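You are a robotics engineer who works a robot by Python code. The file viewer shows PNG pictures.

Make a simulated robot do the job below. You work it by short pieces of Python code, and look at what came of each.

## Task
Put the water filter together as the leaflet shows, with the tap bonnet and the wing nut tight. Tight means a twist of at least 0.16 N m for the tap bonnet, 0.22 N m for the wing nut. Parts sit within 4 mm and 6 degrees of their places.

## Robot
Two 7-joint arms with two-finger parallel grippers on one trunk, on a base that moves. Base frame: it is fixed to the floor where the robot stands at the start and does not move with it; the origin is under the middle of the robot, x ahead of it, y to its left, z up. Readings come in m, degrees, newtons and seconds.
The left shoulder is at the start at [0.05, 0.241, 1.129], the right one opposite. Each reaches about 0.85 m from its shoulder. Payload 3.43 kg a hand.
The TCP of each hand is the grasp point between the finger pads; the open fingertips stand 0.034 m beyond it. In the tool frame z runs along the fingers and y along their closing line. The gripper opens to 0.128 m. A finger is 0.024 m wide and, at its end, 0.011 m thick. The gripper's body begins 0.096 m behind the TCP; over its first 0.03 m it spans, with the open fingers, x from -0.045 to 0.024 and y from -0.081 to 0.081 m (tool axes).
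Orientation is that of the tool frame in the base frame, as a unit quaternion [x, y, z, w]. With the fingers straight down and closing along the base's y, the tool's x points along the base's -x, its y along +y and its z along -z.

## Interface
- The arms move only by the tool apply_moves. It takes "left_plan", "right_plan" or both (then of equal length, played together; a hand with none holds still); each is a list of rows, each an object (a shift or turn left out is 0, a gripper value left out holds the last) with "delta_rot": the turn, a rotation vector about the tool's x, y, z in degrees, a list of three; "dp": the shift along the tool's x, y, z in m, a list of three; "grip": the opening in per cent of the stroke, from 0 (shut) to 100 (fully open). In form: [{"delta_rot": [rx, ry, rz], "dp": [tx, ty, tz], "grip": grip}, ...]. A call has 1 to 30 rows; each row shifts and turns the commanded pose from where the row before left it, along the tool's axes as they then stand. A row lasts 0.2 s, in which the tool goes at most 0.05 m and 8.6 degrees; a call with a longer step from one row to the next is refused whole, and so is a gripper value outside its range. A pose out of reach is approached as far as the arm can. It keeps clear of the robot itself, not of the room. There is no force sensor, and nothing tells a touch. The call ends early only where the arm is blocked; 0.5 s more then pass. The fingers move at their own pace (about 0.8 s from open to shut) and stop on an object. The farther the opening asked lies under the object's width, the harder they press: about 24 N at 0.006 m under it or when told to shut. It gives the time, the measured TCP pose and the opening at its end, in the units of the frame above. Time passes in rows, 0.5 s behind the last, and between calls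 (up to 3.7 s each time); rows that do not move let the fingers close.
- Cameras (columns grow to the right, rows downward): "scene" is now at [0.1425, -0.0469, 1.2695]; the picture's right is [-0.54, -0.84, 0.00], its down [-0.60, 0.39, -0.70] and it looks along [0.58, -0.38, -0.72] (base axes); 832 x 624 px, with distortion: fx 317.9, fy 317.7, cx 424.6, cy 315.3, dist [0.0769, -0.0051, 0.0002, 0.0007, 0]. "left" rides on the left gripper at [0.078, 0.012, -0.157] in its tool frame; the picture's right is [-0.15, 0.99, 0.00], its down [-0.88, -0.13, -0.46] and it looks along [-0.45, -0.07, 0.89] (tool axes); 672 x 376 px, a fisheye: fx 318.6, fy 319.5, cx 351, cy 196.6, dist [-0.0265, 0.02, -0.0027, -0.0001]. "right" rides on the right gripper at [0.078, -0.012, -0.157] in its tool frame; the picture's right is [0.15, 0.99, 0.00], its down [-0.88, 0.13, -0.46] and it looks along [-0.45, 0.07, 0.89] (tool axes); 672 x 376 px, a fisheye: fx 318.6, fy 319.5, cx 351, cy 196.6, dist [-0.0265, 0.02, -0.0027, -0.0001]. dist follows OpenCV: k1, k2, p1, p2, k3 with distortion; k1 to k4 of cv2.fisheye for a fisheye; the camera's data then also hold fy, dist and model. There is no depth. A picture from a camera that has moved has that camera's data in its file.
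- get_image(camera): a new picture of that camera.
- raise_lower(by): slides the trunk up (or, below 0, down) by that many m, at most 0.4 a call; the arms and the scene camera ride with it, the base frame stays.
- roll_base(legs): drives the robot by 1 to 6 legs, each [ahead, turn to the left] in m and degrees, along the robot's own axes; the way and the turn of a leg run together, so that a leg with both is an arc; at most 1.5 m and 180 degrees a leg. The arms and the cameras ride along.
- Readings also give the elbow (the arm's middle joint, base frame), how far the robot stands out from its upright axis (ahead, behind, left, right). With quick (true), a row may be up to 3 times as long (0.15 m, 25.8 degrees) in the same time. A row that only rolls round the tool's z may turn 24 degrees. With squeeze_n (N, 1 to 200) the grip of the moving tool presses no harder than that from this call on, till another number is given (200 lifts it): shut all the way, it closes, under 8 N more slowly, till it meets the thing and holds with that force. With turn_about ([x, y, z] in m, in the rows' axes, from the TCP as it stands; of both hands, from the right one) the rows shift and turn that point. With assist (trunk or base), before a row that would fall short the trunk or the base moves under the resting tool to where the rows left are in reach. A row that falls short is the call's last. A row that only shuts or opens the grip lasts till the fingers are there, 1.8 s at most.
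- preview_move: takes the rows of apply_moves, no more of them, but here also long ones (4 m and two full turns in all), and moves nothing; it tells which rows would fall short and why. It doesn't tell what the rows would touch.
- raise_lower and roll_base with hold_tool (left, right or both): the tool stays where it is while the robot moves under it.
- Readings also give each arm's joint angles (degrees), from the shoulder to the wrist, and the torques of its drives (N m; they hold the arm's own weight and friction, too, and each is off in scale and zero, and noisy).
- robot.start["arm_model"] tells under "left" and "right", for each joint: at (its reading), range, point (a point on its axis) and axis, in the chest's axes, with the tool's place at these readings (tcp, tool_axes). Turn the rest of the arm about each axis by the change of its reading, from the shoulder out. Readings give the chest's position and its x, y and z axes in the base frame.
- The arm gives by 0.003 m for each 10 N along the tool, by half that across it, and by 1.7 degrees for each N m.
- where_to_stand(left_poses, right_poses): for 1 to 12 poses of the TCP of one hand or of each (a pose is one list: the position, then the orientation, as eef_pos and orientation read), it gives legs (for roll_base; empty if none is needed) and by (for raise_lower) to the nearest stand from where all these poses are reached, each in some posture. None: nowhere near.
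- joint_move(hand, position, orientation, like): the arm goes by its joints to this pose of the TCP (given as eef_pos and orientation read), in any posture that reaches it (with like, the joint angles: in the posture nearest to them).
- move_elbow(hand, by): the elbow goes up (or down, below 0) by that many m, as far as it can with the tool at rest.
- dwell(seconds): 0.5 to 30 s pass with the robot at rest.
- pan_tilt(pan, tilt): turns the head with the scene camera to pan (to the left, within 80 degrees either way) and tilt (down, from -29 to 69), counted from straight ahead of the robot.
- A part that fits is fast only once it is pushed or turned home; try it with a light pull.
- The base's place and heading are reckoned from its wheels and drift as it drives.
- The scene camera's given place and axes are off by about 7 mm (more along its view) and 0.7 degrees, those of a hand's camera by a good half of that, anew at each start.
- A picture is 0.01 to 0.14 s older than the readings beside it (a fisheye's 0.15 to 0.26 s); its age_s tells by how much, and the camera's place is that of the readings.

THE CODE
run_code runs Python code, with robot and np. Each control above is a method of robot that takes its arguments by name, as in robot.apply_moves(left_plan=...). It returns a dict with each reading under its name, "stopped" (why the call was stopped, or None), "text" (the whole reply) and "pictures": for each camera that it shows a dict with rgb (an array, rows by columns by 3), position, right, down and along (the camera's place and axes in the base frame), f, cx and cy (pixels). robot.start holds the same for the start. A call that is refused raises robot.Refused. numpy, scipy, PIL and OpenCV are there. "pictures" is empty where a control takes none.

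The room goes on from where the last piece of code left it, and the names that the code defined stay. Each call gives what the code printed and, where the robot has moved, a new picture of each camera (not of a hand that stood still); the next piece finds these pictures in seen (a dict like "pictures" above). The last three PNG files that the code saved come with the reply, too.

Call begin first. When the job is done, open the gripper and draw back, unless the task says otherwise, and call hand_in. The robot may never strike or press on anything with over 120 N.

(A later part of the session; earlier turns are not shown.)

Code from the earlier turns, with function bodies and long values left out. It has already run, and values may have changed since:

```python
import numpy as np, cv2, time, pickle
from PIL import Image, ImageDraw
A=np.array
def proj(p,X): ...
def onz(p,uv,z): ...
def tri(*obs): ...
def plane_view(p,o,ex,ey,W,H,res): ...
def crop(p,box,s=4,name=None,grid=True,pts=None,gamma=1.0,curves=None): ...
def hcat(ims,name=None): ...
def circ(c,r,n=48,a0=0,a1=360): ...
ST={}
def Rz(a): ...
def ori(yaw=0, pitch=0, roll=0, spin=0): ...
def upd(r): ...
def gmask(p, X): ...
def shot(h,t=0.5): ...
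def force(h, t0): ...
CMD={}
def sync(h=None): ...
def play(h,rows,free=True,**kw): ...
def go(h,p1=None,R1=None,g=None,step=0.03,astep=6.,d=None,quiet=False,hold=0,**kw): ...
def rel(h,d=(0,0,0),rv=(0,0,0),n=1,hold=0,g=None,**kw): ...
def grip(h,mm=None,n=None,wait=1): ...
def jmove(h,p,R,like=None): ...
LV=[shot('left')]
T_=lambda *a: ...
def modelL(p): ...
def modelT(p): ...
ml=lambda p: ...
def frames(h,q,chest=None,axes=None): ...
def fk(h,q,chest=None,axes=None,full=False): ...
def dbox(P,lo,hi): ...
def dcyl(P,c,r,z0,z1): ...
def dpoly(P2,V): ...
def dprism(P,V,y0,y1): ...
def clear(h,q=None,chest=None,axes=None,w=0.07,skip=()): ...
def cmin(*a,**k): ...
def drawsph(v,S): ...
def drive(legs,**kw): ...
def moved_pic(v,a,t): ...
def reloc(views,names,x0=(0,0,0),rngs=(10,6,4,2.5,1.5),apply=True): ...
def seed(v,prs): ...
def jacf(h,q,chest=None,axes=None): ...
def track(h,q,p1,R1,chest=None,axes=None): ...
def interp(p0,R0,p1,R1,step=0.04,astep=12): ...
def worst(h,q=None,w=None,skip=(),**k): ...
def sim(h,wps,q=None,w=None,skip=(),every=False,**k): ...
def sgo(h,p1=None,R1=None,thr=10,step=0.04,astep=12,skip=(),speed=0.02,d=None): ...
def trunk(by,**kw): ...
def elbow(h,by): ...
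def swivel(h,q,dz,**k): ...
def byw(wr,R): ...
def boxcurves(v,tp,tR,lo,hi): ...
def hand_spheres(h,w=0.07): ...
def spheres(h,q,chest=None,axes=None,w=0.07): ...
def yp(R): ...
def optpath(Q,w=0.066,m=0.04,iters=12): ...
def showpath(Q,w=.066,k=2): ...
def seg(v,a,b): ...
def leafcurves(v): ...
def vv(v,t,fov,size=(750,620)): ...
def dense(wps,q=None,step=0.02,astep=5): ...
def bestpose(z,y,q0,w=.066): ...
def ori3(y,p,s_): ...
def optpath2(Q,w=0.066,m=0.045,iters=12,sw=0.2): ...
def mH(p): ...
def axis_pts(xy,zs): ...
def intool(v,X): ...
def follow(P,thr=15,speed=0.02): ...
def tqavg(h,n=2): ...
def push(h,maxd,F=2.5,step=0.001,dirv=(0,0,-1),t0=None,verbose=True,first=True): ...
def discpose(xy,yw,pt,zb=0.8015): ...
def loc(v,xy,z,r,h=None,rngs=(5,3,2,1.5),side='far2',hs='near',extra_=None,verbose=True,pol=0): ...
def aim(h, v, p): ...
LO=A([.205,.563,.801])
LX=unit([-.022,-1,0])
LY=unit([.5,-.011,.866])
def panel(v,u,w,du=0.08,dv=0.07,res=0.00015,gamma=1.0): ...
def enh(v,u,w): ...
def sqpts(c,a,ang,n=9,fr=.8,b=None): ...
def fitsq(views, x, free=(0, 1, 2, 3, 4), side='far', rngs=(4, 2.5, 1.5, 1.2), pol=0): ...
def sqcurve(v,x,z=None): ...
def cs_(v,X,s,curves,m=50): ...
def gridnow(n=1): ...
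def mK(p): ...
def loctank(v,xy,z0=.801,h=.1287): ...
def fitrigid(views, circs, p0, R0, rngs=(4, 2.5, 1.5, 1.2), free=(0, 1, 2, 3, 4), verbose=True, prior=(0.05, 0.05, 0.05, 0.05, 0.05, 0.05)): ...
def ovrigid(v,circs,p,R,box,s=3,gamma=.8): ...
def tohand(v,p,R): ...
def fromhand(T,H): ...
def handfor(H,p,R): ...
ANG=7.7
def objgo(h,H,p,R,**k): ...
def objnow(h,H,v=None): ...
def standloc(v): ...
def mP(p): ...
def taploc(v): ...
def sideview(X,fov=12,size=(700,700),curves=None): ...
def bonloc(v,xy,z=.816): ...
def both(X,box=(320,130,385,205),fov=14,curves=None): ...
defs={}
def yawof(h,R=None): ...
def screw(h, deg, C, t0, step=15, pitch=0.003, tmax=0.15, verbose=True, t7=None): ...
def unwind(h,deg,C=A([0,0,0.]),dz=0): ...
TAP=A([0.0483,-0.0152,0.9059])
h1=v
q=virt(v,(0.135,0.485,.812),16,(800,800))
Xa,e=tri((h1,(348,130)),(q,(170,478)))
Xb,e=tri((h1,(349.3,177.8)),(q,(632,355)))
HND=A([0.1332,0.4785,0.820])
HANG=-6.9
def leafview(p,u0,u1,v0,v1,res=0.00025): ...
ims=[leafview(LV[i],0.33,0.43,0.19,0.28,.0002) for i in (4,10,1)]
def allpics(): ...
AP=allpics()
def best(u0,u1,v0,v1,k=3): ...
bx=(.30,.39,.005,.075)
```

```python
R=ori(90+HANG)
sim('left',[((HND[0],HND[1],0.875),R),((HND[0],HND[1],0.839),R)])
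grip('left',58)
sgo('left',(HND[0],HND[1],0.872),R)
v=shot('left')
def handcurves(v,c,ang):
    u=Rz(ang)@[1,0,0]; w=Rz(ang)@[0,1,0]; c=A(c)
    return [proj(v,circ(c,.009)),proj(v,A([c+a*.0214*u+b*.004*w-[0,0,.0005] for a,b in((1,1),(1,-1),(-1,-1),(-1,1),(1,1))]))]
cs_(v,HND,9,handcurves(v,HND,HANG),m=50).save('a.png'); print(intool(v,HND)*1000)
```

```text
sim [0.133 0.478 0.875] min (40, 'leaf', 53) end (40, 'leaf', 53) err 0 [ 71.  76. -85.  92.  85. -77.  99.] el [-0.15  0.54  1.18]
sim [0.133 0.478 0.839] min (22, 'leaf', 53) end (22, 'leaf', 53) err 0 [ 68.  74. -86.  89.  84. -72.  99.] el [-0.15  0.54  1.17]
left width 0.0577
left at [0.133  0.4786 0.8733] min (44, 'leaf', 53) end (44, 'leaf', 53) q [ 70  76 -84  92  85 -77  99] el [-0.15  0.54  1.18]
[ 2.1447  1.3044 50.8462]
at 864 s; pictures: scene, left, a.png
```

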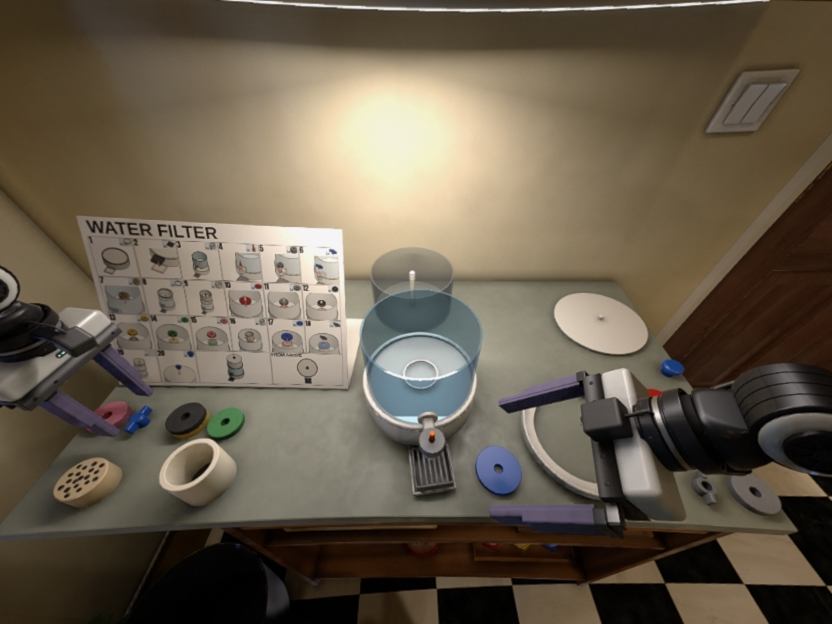

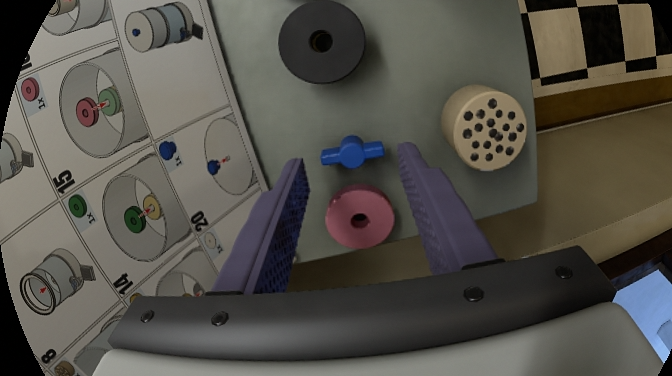

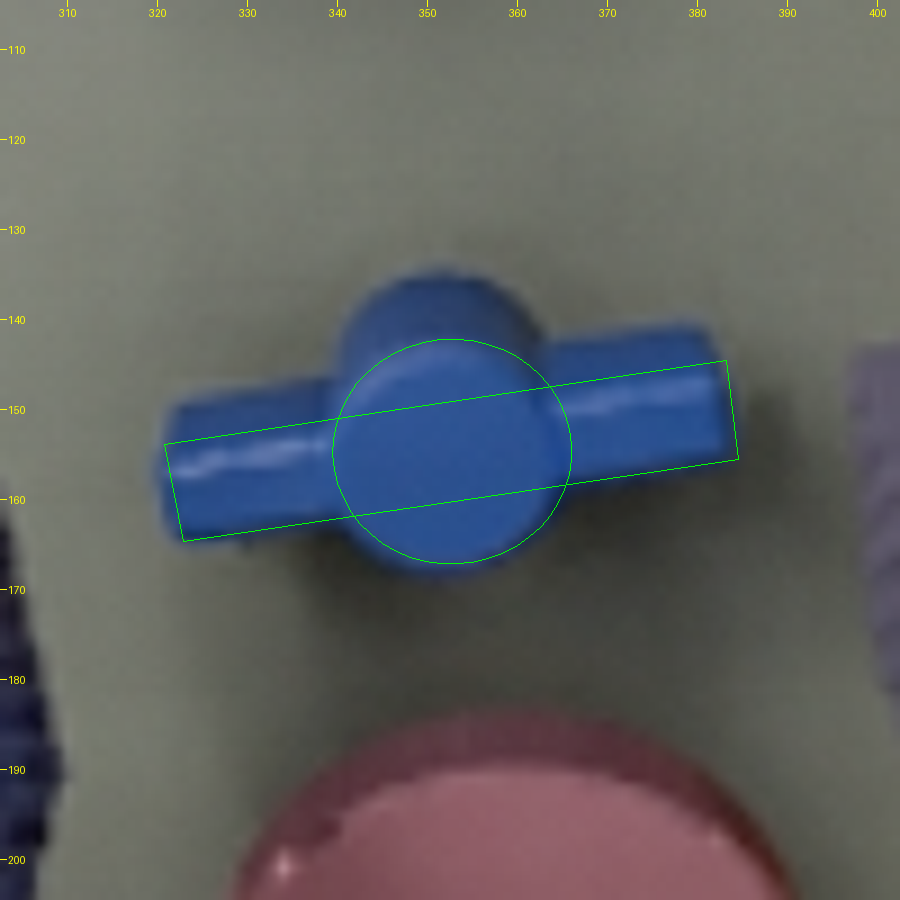

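```python
c=onz(v,(352.0,155.3),.820); print(c)
go('left',aim('left',v,(c[0],c[1],0.8395)),step=.006,hold=1)
v=shot('left'); print(intool(v,c)*1000, v['tcp'][0])
cs_(v,c,8,handcurves(v,c,HANG),m=55).save('a.png')
```

```text
[0.1338 0.4786 0.82  ]
left at [0.1327 0.477  0.8393] err [ 0.5  0.2 -1.7] [ 0.   0.1 -0. ] w 0.0577 q [ 66  75 -85  90  84 -72  99]
[-0.5818 -0.0671 19.5244] [0.1337 0.478  0.8395]
at 866 s; pictures: scene, left, a.png
```

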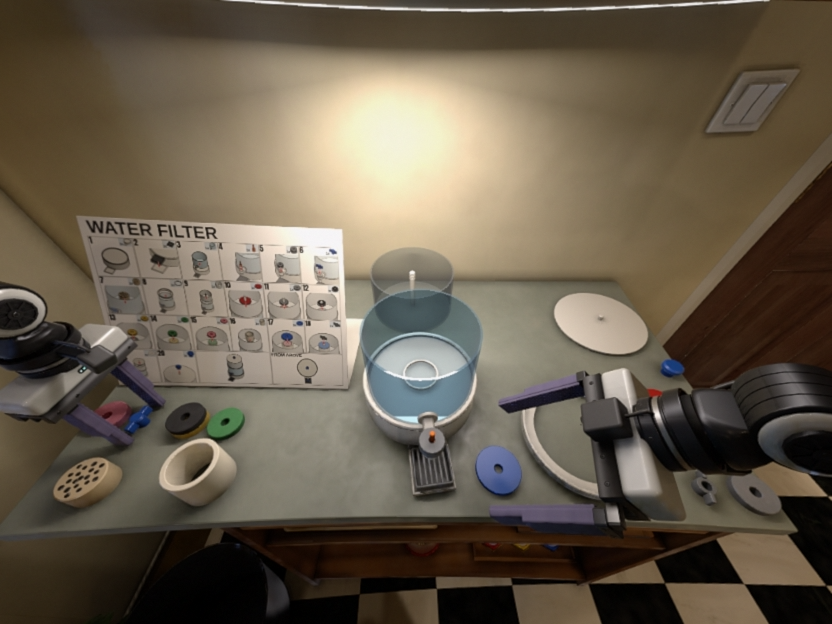

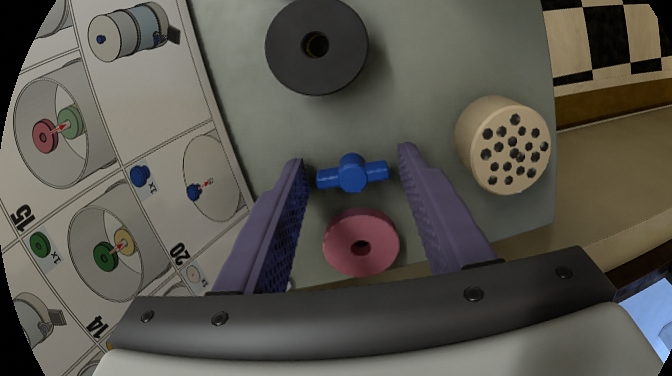

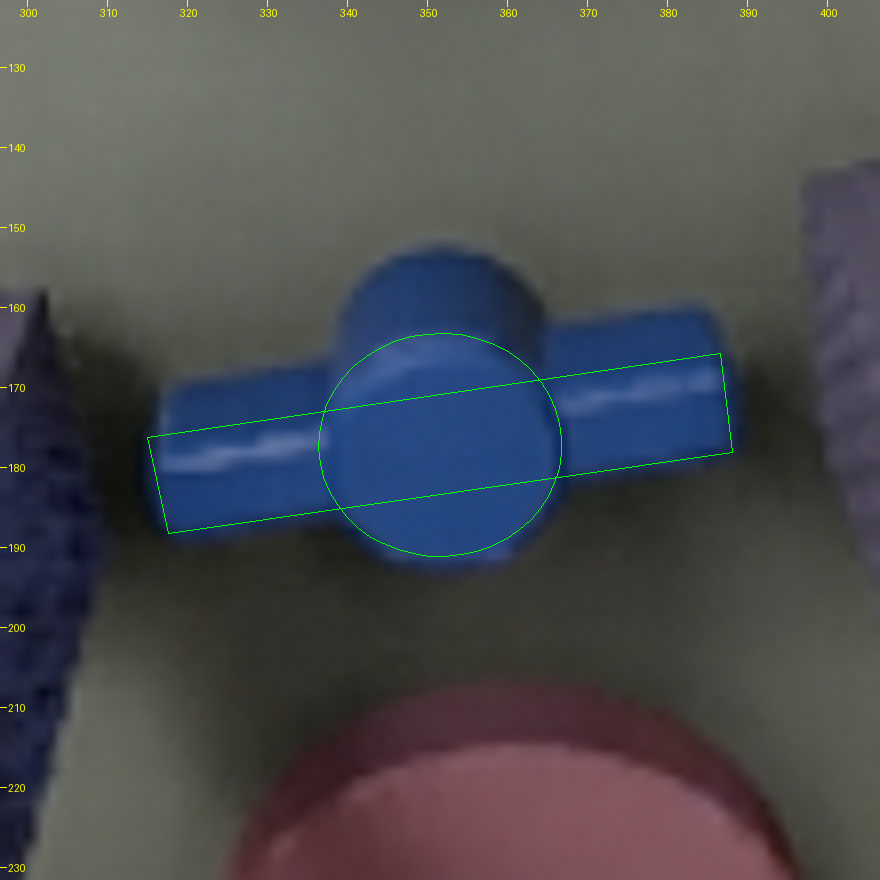

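```python
grip('left',0,n=20)
v=shot('left'); hp=v
c=onz(v,(352.0,178.2),.820); HIN=intool(v,c); print(HIN*1000, v['tcp'][0])
im1=cs_(v,c,6,handcurves(v,c,HANG),m=55)
go('left',d=(0,0,.03),step=.006)
sgo('left',(0.10,0.45,0.96),ori(60))
sgo('left',(0.03,0.2,1.0),ori(30),speed=.03)
sgo('left',(0.035,0.02,1.0),ori(ANG))
sgo('left',(TAP[0],TAP[1],0.985),ori(ANG))
v=shot('left'); c=v['tcp'][0]+v['tcp'][1]@HIN
im2=cs_(v,c,6,handcurves(v,c,ANG-90)+[proj(v,circ([TAP[0],TAP[1],.9095],.018)),proj(v,circ([TAP[0],TAP[1],.929],.0035))],m=55)
hcat([im1,im2],'a.png')
```

```text
left width 0.0432
[-1.0842  0.0819 19.5268] [0.1337 0.478  0.8395]
left at [0.134  0.4771 0.872 ] err [1.7 0.3 1.5] [-0. -0. -0.] w 0.0432 q [ 69  76 -83  92  84 -77  99]
left at [0.0985 0.4504 0.9608] min (75, 'leaf', 53) end (115, 'sleeve', 53) q [ 75  83 -76 106  88 -90  83] el [-0.19  0.55  1.2 ]
left at [0.0307 0.2005 0.9999] min (77, 'sleeve', 58) end (116, 'tank', 52) q [ 85  55 -78 134  94 -98 108] el [-0.05  0.49  1.19]
left at [0.0349 0.0211 1.0015] min (44, 'tank', 53) end (44, 'tank', 53) q [ 87  17 -81 117  91 -99 107] el [0.06 0.32 1.19]
left at [ 0.0483 -0.0161  0.9865] min (35, 'tank', 52) end (35, 'tank', 52) q [ 87  11 -84 109  89 -97 105] el [0.07 0.28 1.19]
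at 884 s; pictures: scene, left, a.png
```

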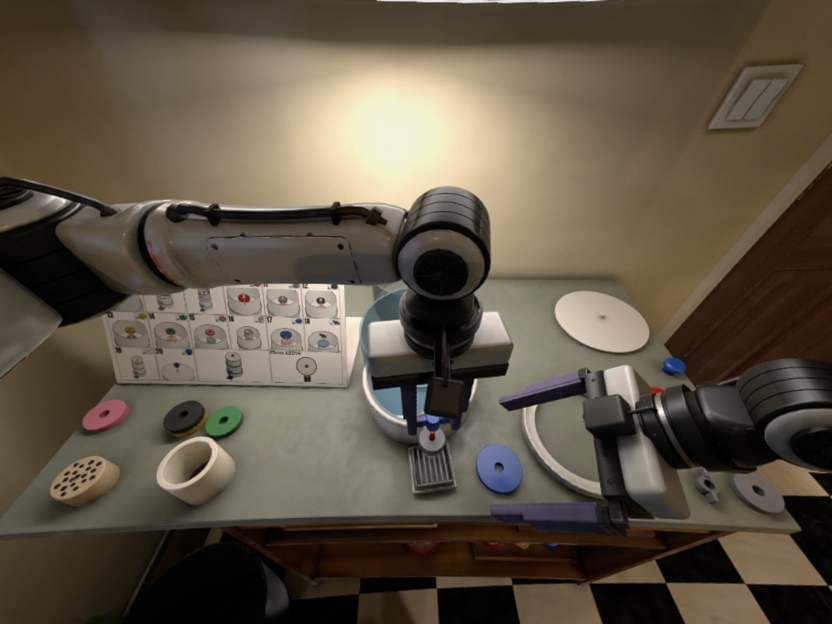

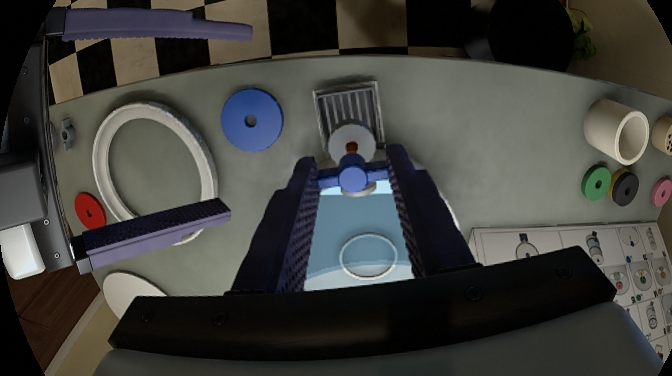

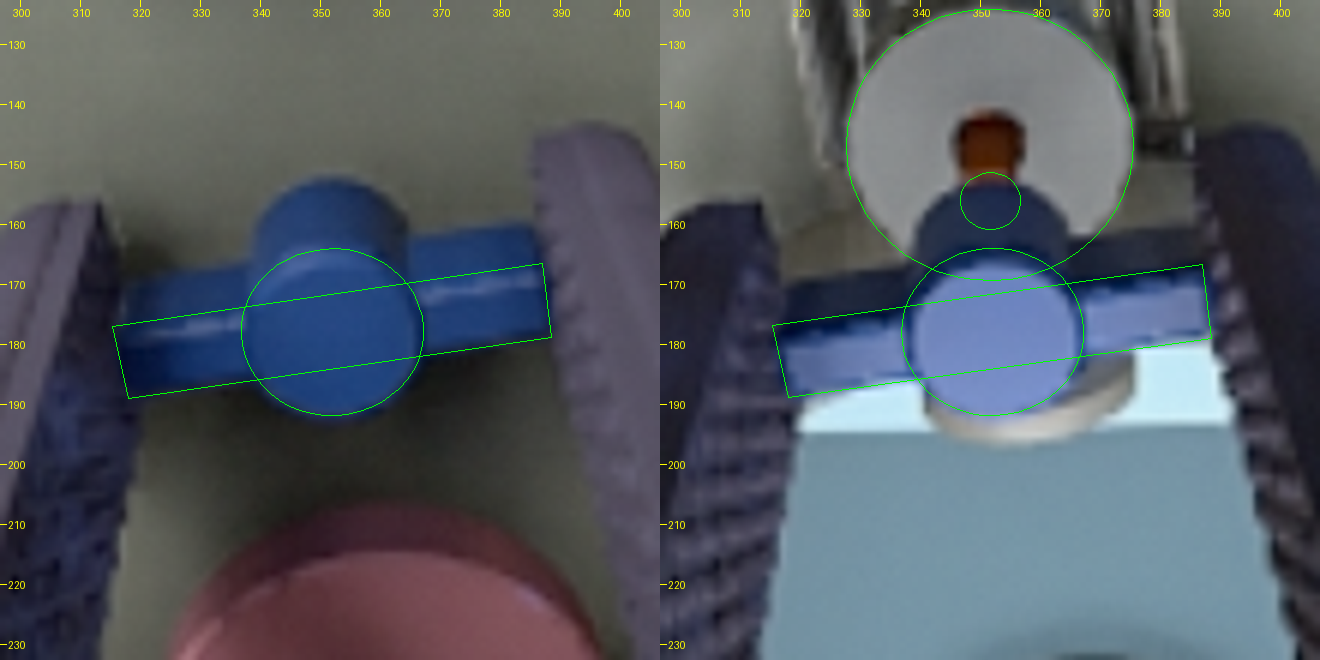

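```python
for cand in [((0.02,-0.125,0.905),ori(76,55)),((0.02,-0.125,0.895),ori(76,50)),((0.01,-0.125,0.895),ori(70,50))]:
    sim('right',[cand]); print(cand[0]+cand[1]@[0.078,-.012,-.157])
```

```text
sim [ 0.02  -0.125  0.905] min (52, 'tank', 53) end (52, 'tank', 53) err 0 [ 54.  80. -91. 133. 102. -20. -51.] el [-0.18 -0.54  1.16]
[-0.0103 -0.2961  0.9312]
sim [ 0.02  -0.125  0.895] min (53, 'tank', 53) end (53, 'tank', 53) err 0 [ 56.  78. -91. 134.  87. -24. -35.] el [-0.17 -0.54  1.15]
[-0.0096 -0.2932  0.9362]
sim [ 0.01  -0.125  0.895] min (59, 'tank', 53) end (65, 'tank', 53) err 0 [ 53.  80. -92. 139.  66. -21. -13.] el [-0.18 -0.54  1.16]
[-0.037  -0.2892  0.9362]
at 884 s; pictures: none, as the robot has not moved
```

```python
sgo('right',(0.02,-0.125,0.895),ori(76,50))
v=shot('left')
c=onz(v,(351.7,179.3),v['tcp'][0][2]-.0195); HIN=intool(v,c); HB=HIN+[0,0,.019]; print(HIN*1000)
b=bonloc(v,TAP[:2],z=.9095)
tgt=A([b[0],b[1],.929+.005])-v['tcp'][1]@HB
go('left',aim('left',v,tgt),step=.004,hold=1)
def hcur(v):
    T=v['tcp']; return [proj(v,circ(T[0]+T[1]@HIN,.009)),proj(v,circ(T[0]+T[1]@HB,.009))]
v,vr=both(TAP+[0,0,.022],box=(320,128,385,200),curves=hcur)
b=bonloc(v,TAP[:2],z=.9095); print((v['tcp'][0]+v['tcp'][1]@HB-[b[0],b[1],.929])*1000)
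```

```text
right at [ 0.0188 -0.1241  0.8966] min (52, 'tank', 53) end (52, 'tank', 53) q [ 55  78 -90 135  86 -25 -34] el [-0.17 -0.54  1.15]
[-1.7536 -0.1964 19.504 ]
loc [ 47.5 -15.3] shift [-0.8 -0.1] n 40 res 0.40
left at [ 0.0457 -0.0148  0.9715] err [-0.3  0.8 -1.9] [-0.2  0.4 -0. ] w 0.0432 q [ 85  11 -85 109  88 -96 105]
loc [ 48.6 -14.4] shift [0.3 0.8] n 22 res 0.44
[-1.3779 -0.5815  6.113 ]
at 888 s; pictures: scene, right, left, a.png
```

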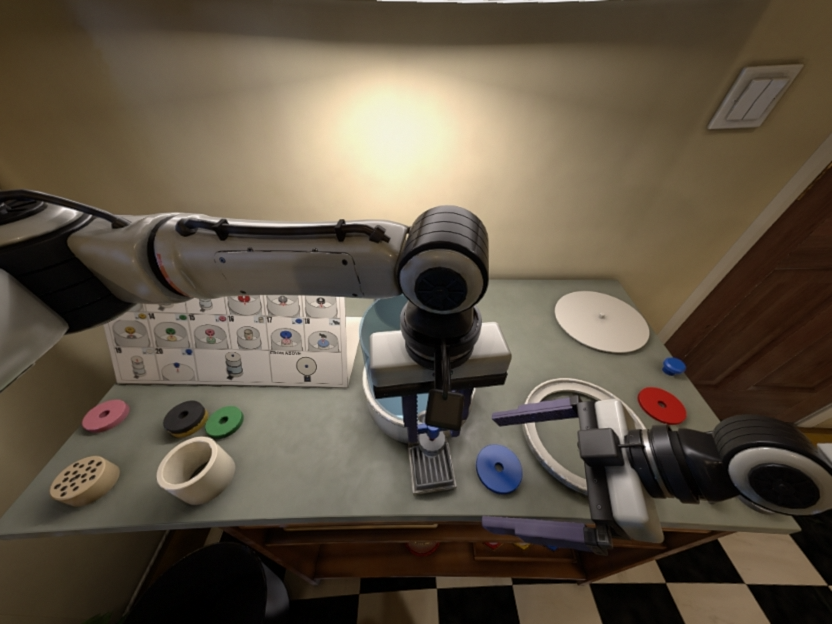

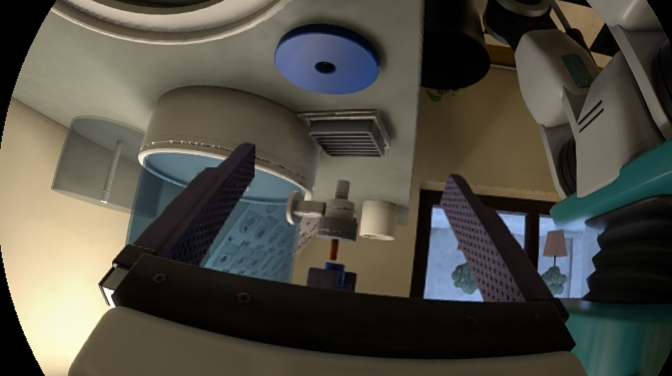

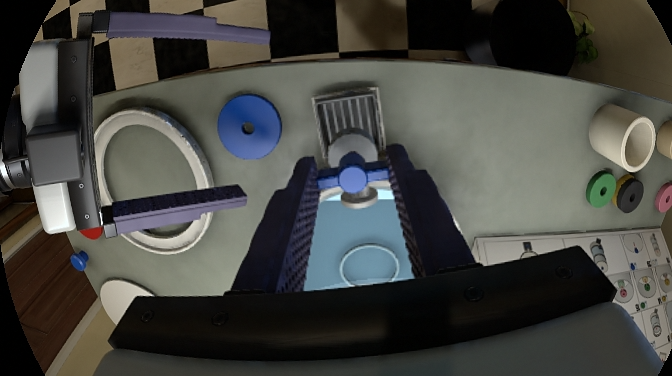

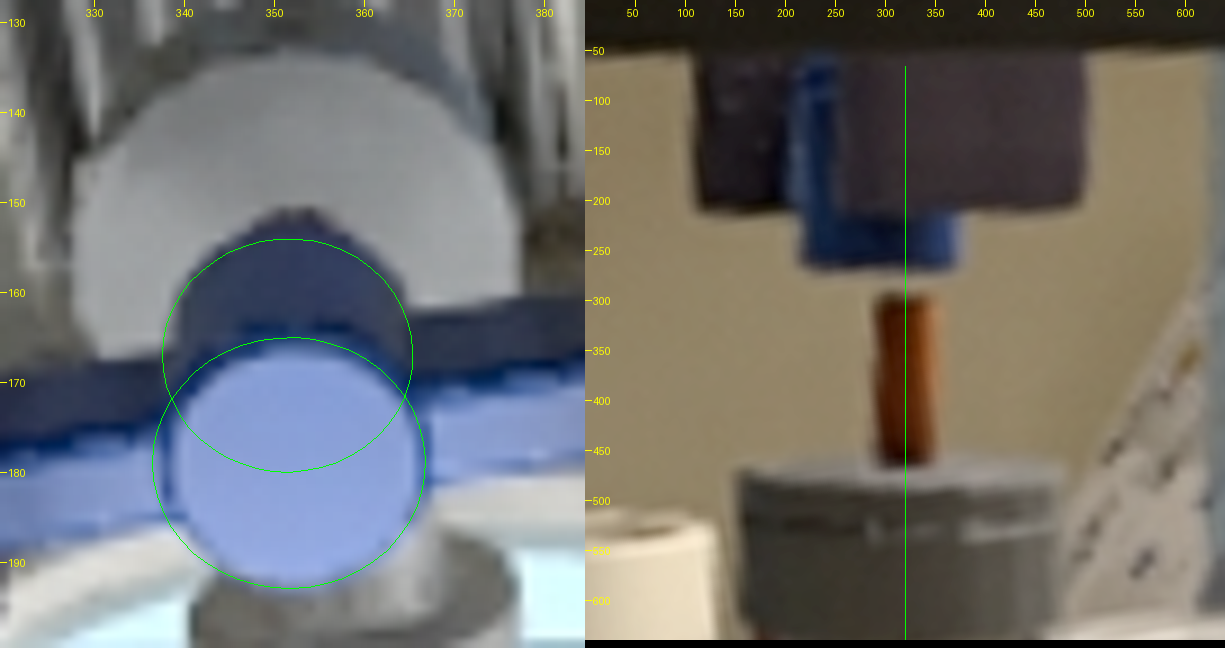

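```python
rel('left',(0.0030,0.0011,0),n=2,hold=1,free=False)
v,vr=both(TAP+[0,0,.022],box=(320,128,385,200),curves=hcur)
b=bonloc(v,TAP[:2],z=.9095); print((v['tcp'][0]+v['tcp'][1]@HB-[b[0],b[1],.929])*1000)
```

```text
loc [ 46.6 -16.2] shift [-1.7 -1. ] n 28 res 0.26
[2.6845 0.3724 3.9016]
at 889 s; pictures: scene, left, a.png
```

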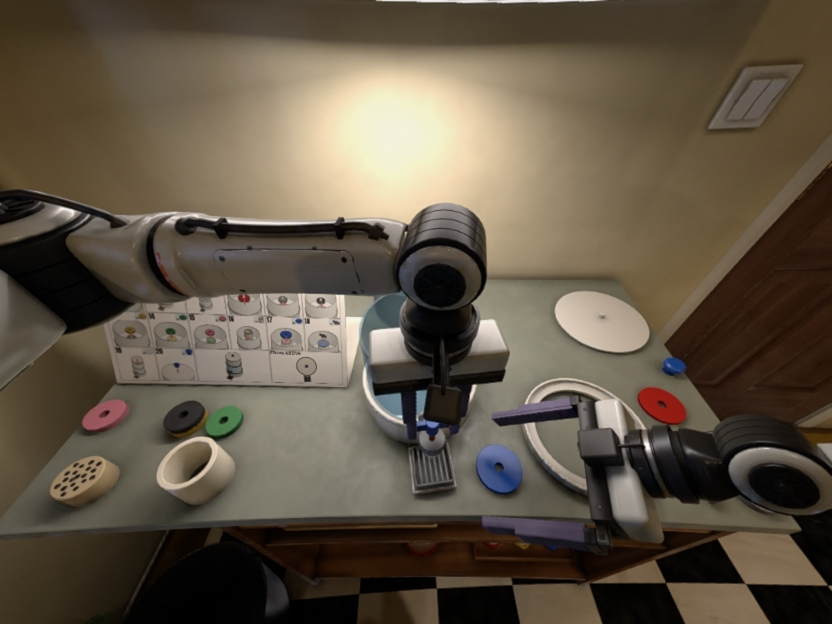

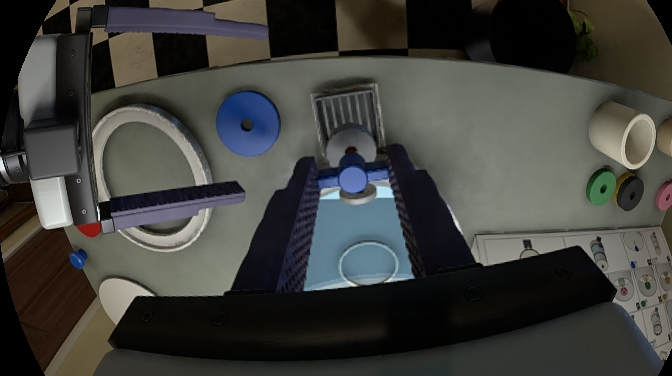

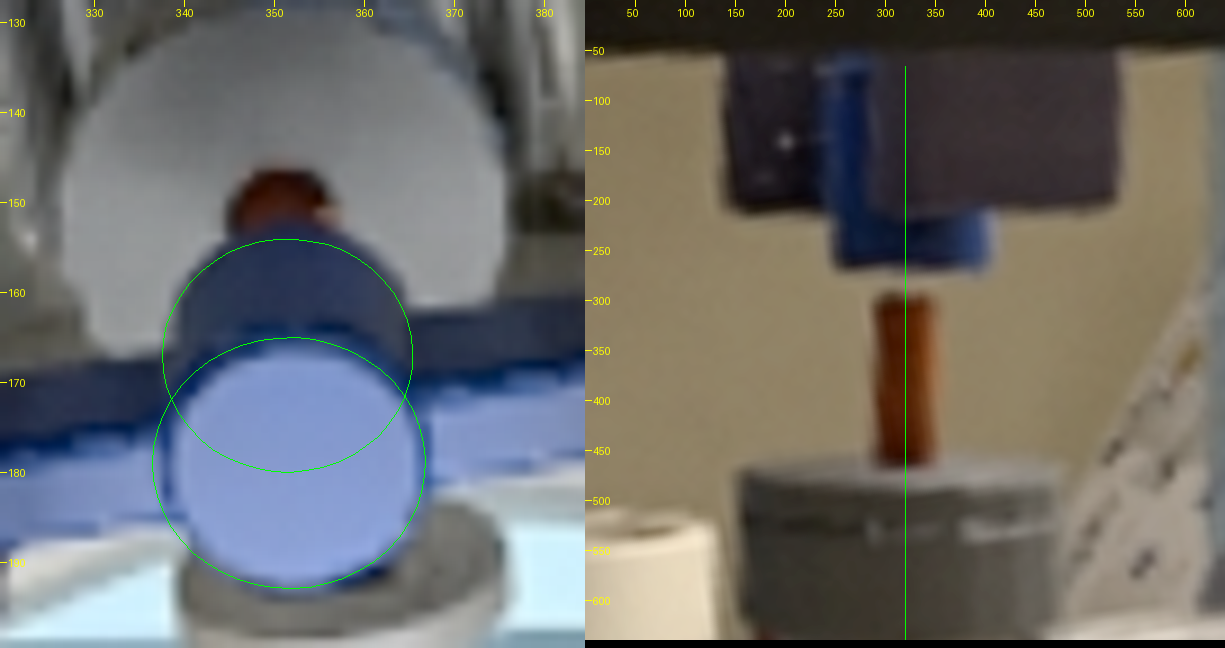

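```python
rel('left',(-0.0007,-0.0004,0),hold=1,free=False)
hit=push('left',0.012,F=3); t0=ST['t0']
v,vr=both(TAP+[0,0,.018],box=(320,128,385,200),curves=hcur)
```

```text
push False 966.8:967.4/[ 0.8 -0.2 -0.5] 965.8:967.6/[ 0.5 -0.3  0.1] 964.8:966.4/[ 0.4 -0.2 -0.4] 963.8:964.2/[ 0.5 -0.4 -0.1] 962.8:963.5/[ 0.4 -0.3 -0.1] 961.8:961.9/[ 0.4 -0.5 -1. ] 960.8:960.0/[ 0.3 -0.1 -0.1]
at 897 s; pictures: scene, left, a.png
```

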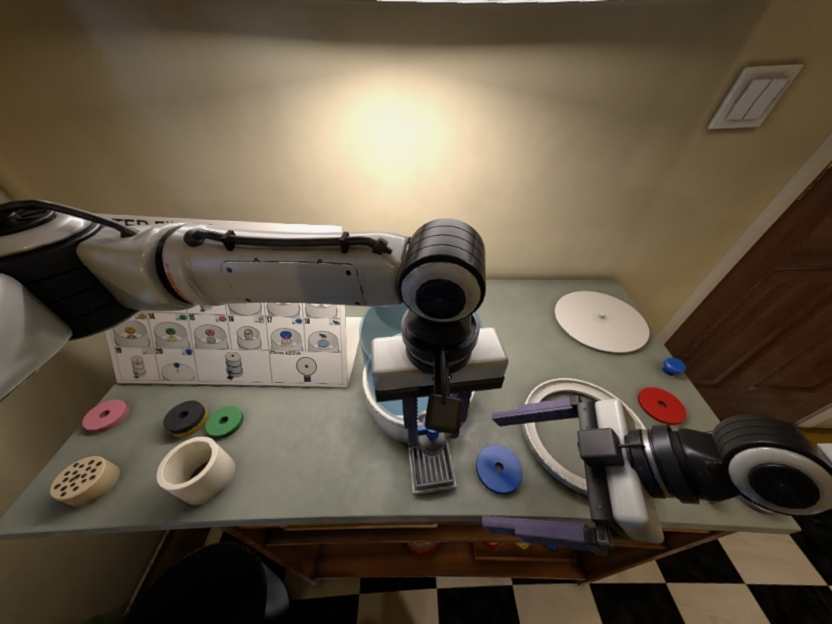

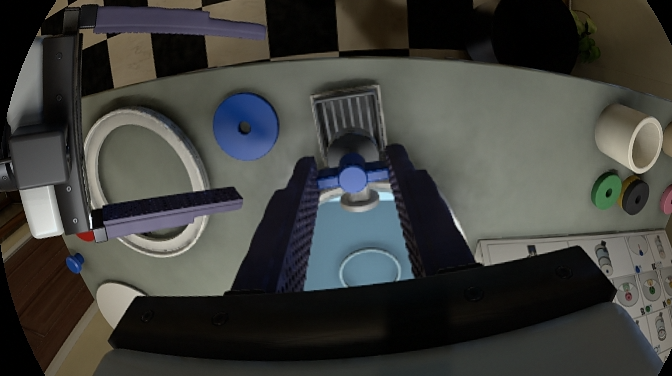

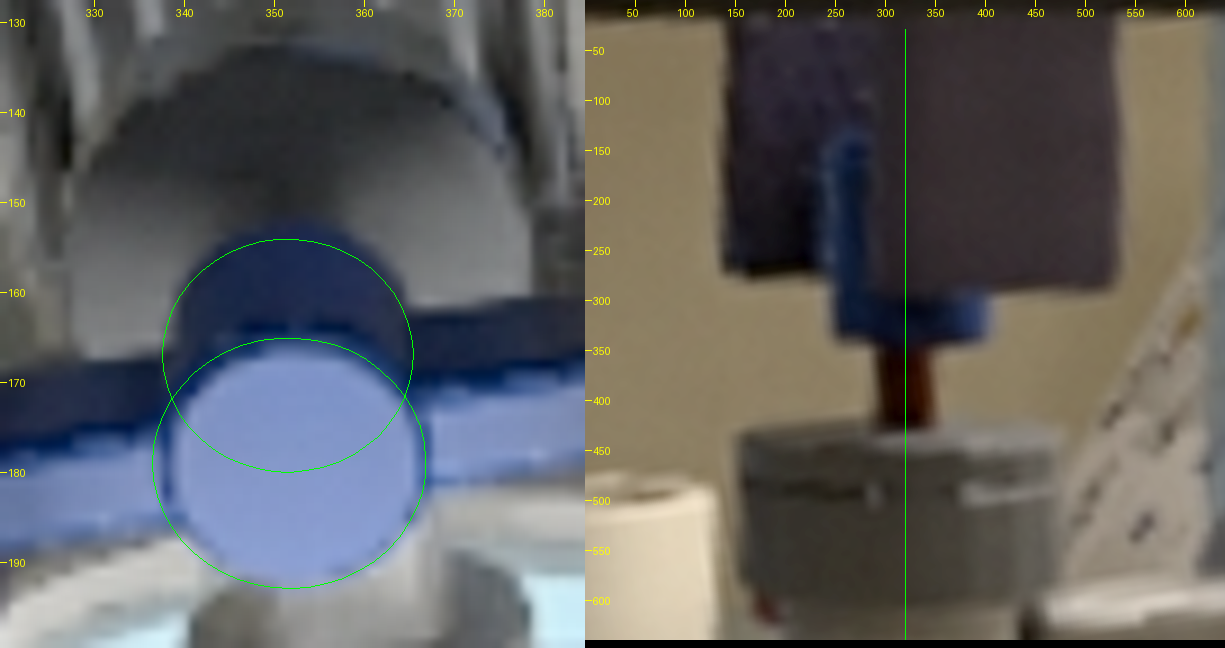

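```python
hit=push('left',0.010,F=5,t0=t0,first=False)
v,vr=both(TAP+[0,0,.018],box=(320,128,385,200),curves=hcur)
```

```text
push False 956.8:956.8/[ 0.4  0.  -0.8] 955.8:956.8/[0.2 0.2 0.7] 954.8:955.3/[-0.  -0.4  0.1] 953.8:953.2/[ 0.3 -0.1 -0.3] 952.8:952.4/[ 0.5 -0.2  0.2] 951.8:951.3/[ 0.5 -0.2  0.4] 950.8:950.3/[-0.6 -0.  -2.2]
at 902 s; pictures: scene, left, a.png
```

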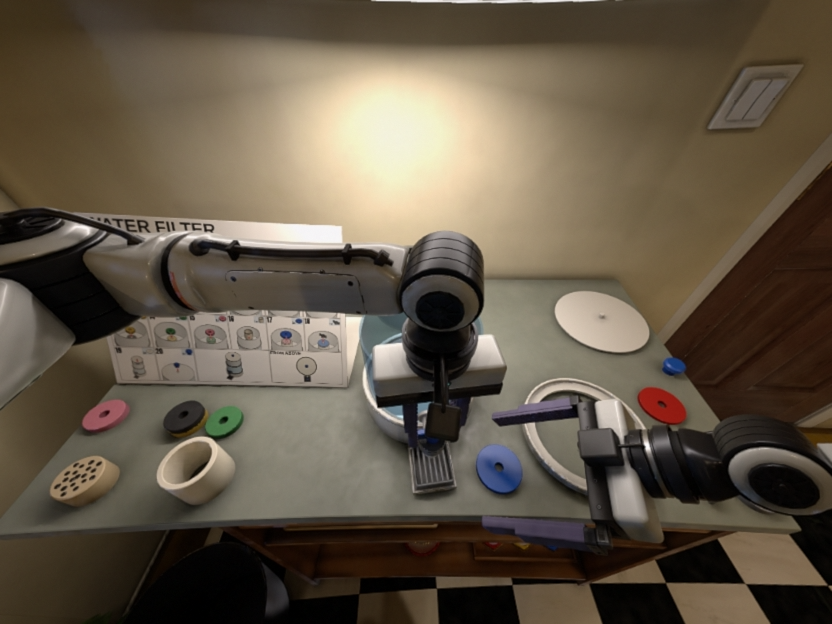

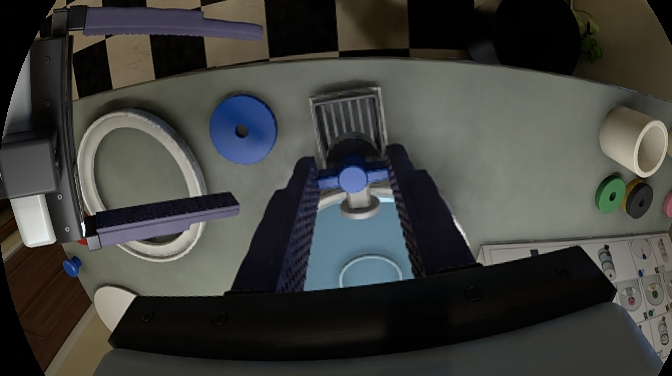

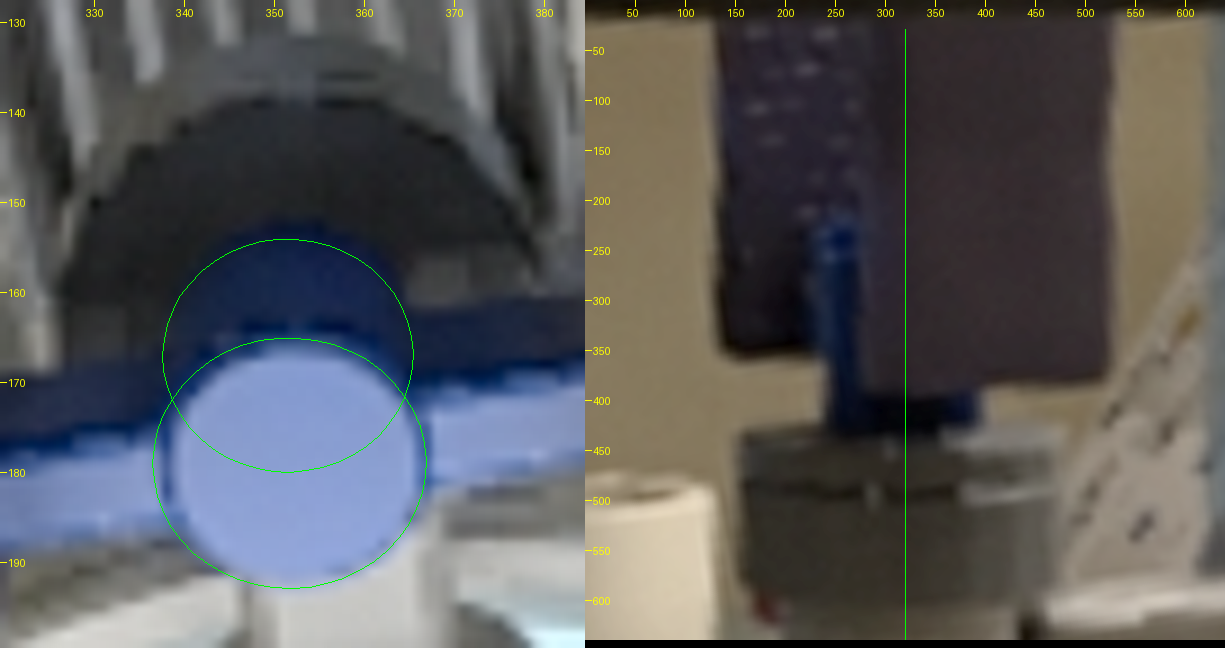

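```python
hit=push('left',0.005,F=6,step=0.0005,t0=t0,first=False)
vr,q1=sideview(TAP+[0,0,.012],14,(640,640))
zc=CMD['left'][0][2]
hit=push('left',0.006,F=2.5,step=0.001,dirv=(0,0,1),t0=t0,first=False)
vr,q2=sideview(TAP+[0,0,.012],14,(640,640))
hcat([crop(q,(0,0,640,640),1,gamma=.6) for q in(q1,q2)],'a.png'); print(zc,CMD['left'][0])
```

```text
push True 950.3:950.3/[-0.8 -0.1 -1.8] 949.8:950.5/[ 0.3 -1.4 -4.7] 949.3:950.5/[ 0.4 -1.4 -5.9] 948.8:950.5/[ 1.6 -2.3 -5.1] 948.3:950.5/[ 1.9 -2.1 -4.7] 947.8:950.5/[ 2.3 -2.9 -7.3]
push False 948.8:950.5/[ 2.3 -1.3 -4.8] 949.8:950.5/[ 2.  -0.5 -2.1] 950.8:950.5/[ 2.4 -1.8 -0.9] 951.8:950.8/[-0.2  0.1  2.2] 952.8:953.9/[-0.3  0.3  1.5] 953.8:954.7/[ 0.3 -0.5 -1.8]
0.947814594667597 [ 0.0482 -0.0147  0.9538]
at 909 s; pictures: scene, left, a.png
```

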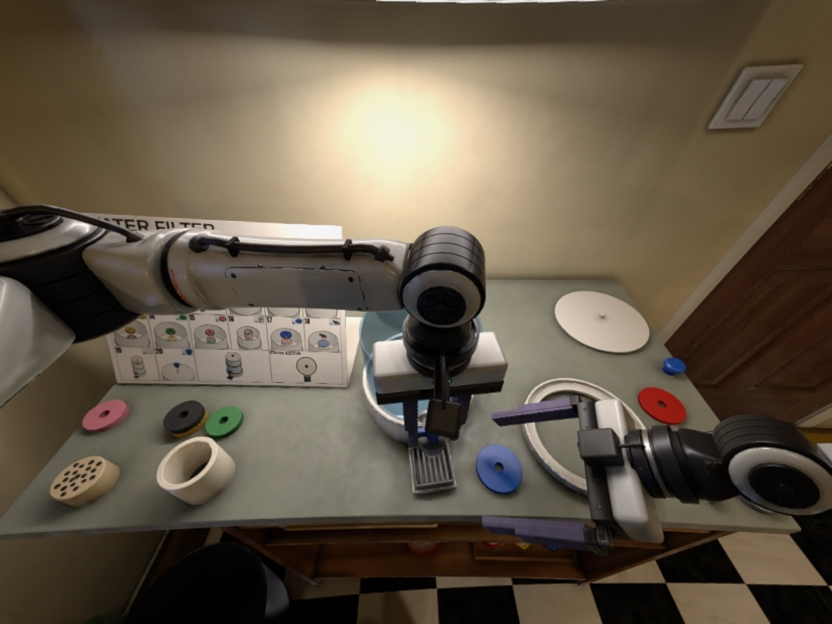

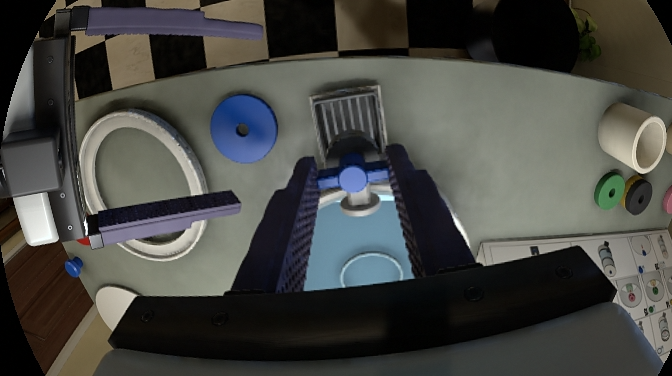

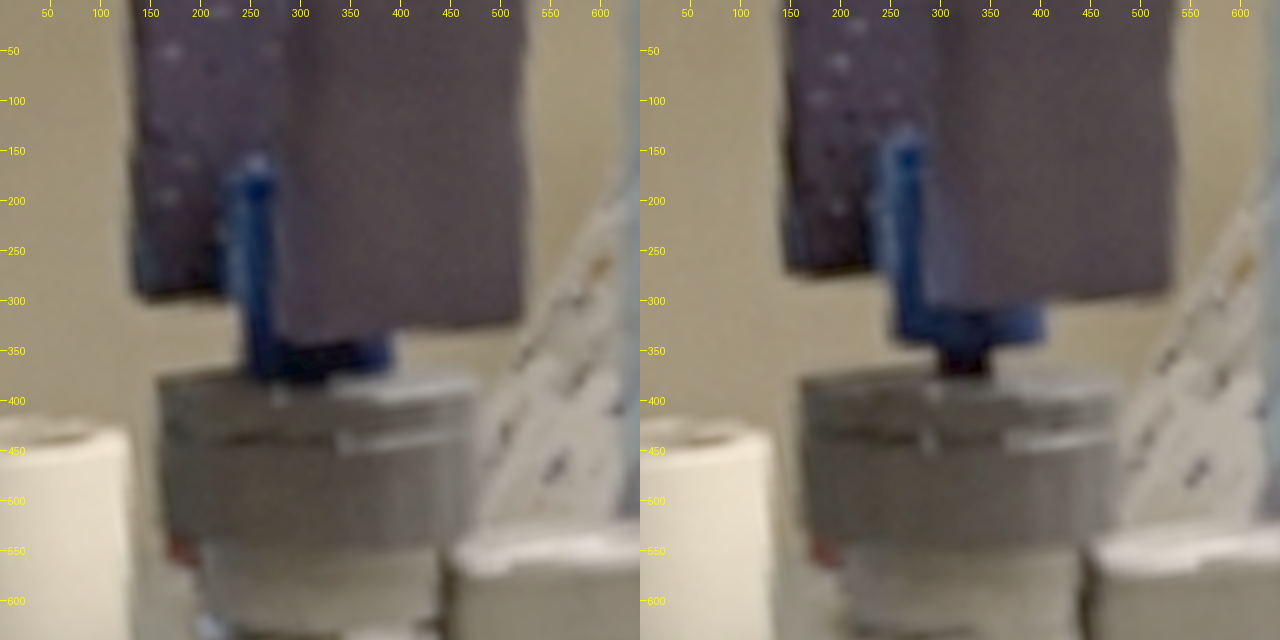

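```python
rel('left',(-0.0004,0.0003,0),free=False)
qs=[]
for F in (5,9,14):
    hit=push('left',0.008 if F==5 else 0.003,F=F,step=0.001,t0=t0,first=False)
    upd(robot.dwell(seconds=.5)); vr,q=sideview(TAP+[0,0,.012],14,(640,640)); qs.append(q); print(force('left',t0))
hcat([crop(q,(0,0,640,640),1,gamma=.6,curves=[A([[0,378],[640,378]])]) for q in qs],'a.png')
```

```text
push True 952.8:951.1/[-0.1 -0.1 -0. ] 951.8:950.5/[-0.1 -0.3  0.2] 950.8:950.3/[ 0.1 -0.1 -2. ] 949.8:950.3/[-1.5 -0.2 -1.6] 948.8:950.3/[-0.1 -0.4 -3.9] 947.8:950.2/[ 0.6 -0.9 -7.6]
[-0.1473 -0.7129 -7.0554]
push True 946.8:950.8/[ 1.  -1.2 -8.7] 945.8:950.5/[  3.1  -1.6 -11.6]
[  2.9992  -1.2264 -11.2819]
push False 944.8:950.3/[  2.5  -0.2 -11.5] 943.8:950.0/[  3.6  -0.2 -12.1] 942.8:948.2/[  4.4   0.1 -13.6]
[  4.215   -0.2828 -12.575 ]
at 916 s; pictures: scene, left, a.png
```

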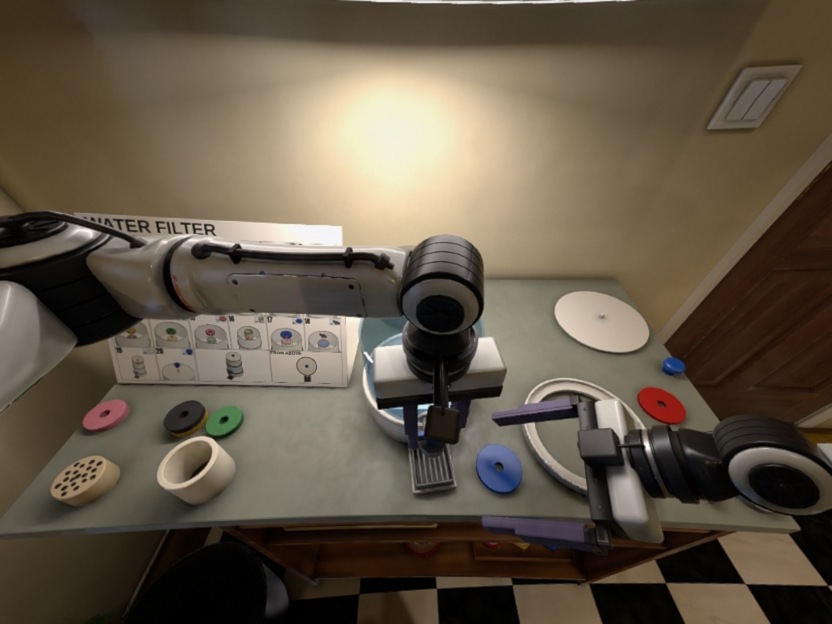

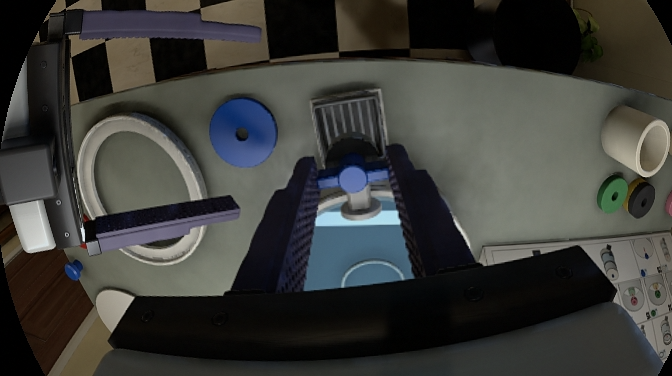

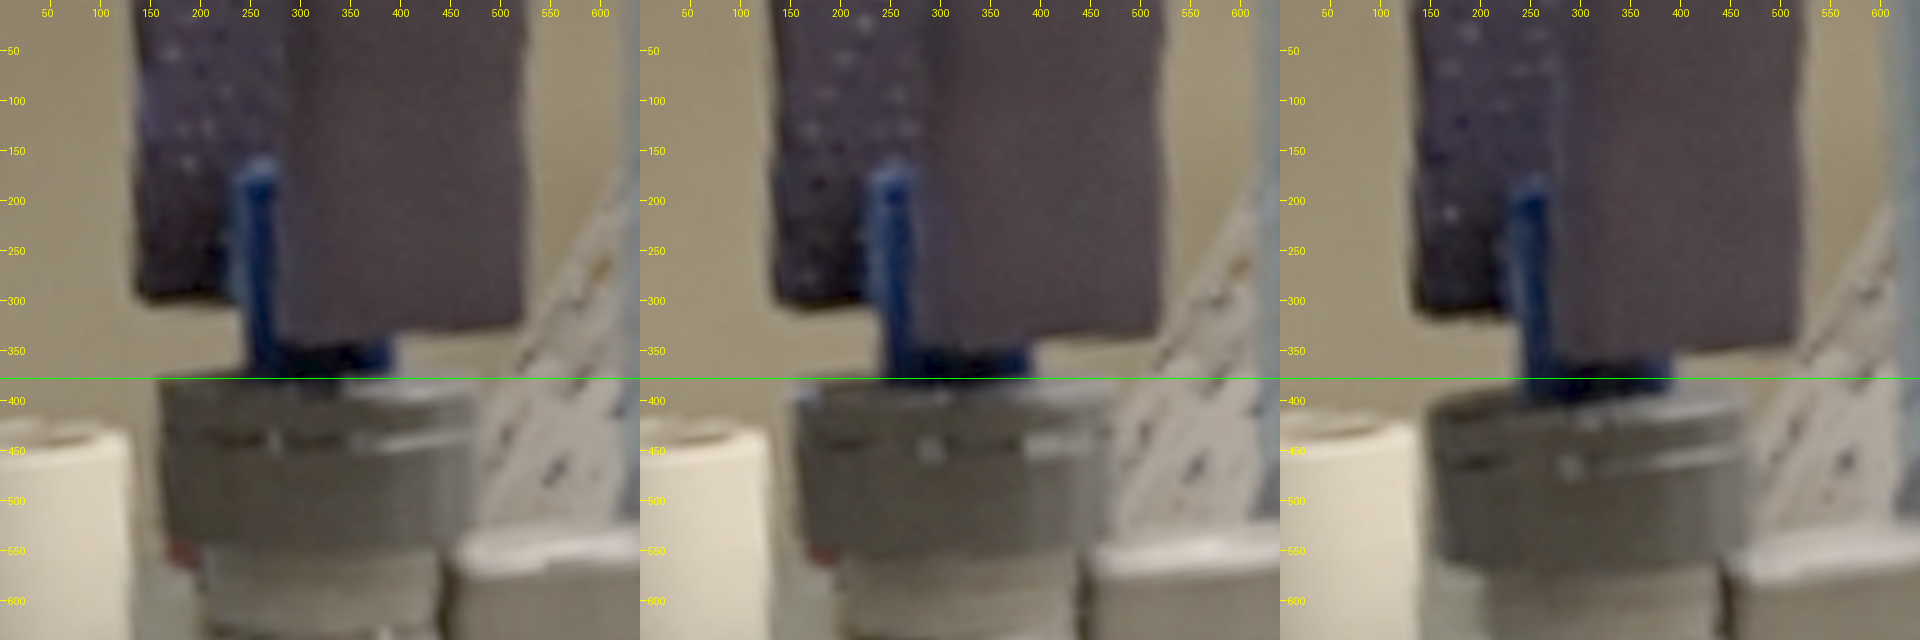

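```python
rel('left',(0,0,.0075),n=12,hold=1,free=False); print(force('left',t0))
upd(robot.dwell(seconds=.5)); vr,q1=sideview(TAP+[0,0,.012],14,(640,640))
hit=push('left',0.003,F=2.5,step=0.001,dirv=(0,0,1),t0=t0,first=False)
upd(robot.dwell(seconds=.5)); vr,q2=sideview(TAP+[0,0,.012],14,(640,640))
hcat([crop(q,(0,0,640,640),1,gamma=.6,curves=[A([[0,378],[640,378]])]) for q in(q1,q2)],'a.png')
```

```text
[-0.5505 -0.2134 -2.0892]
push False 951.3:950.9/[-0.1 -0.2  0.2] 952.3:952.6/[0.2 0.  1.1] 953.3:953.3/[-0.   0.2  0.9]
at 921 s; pictures: scene, left, a.png
```

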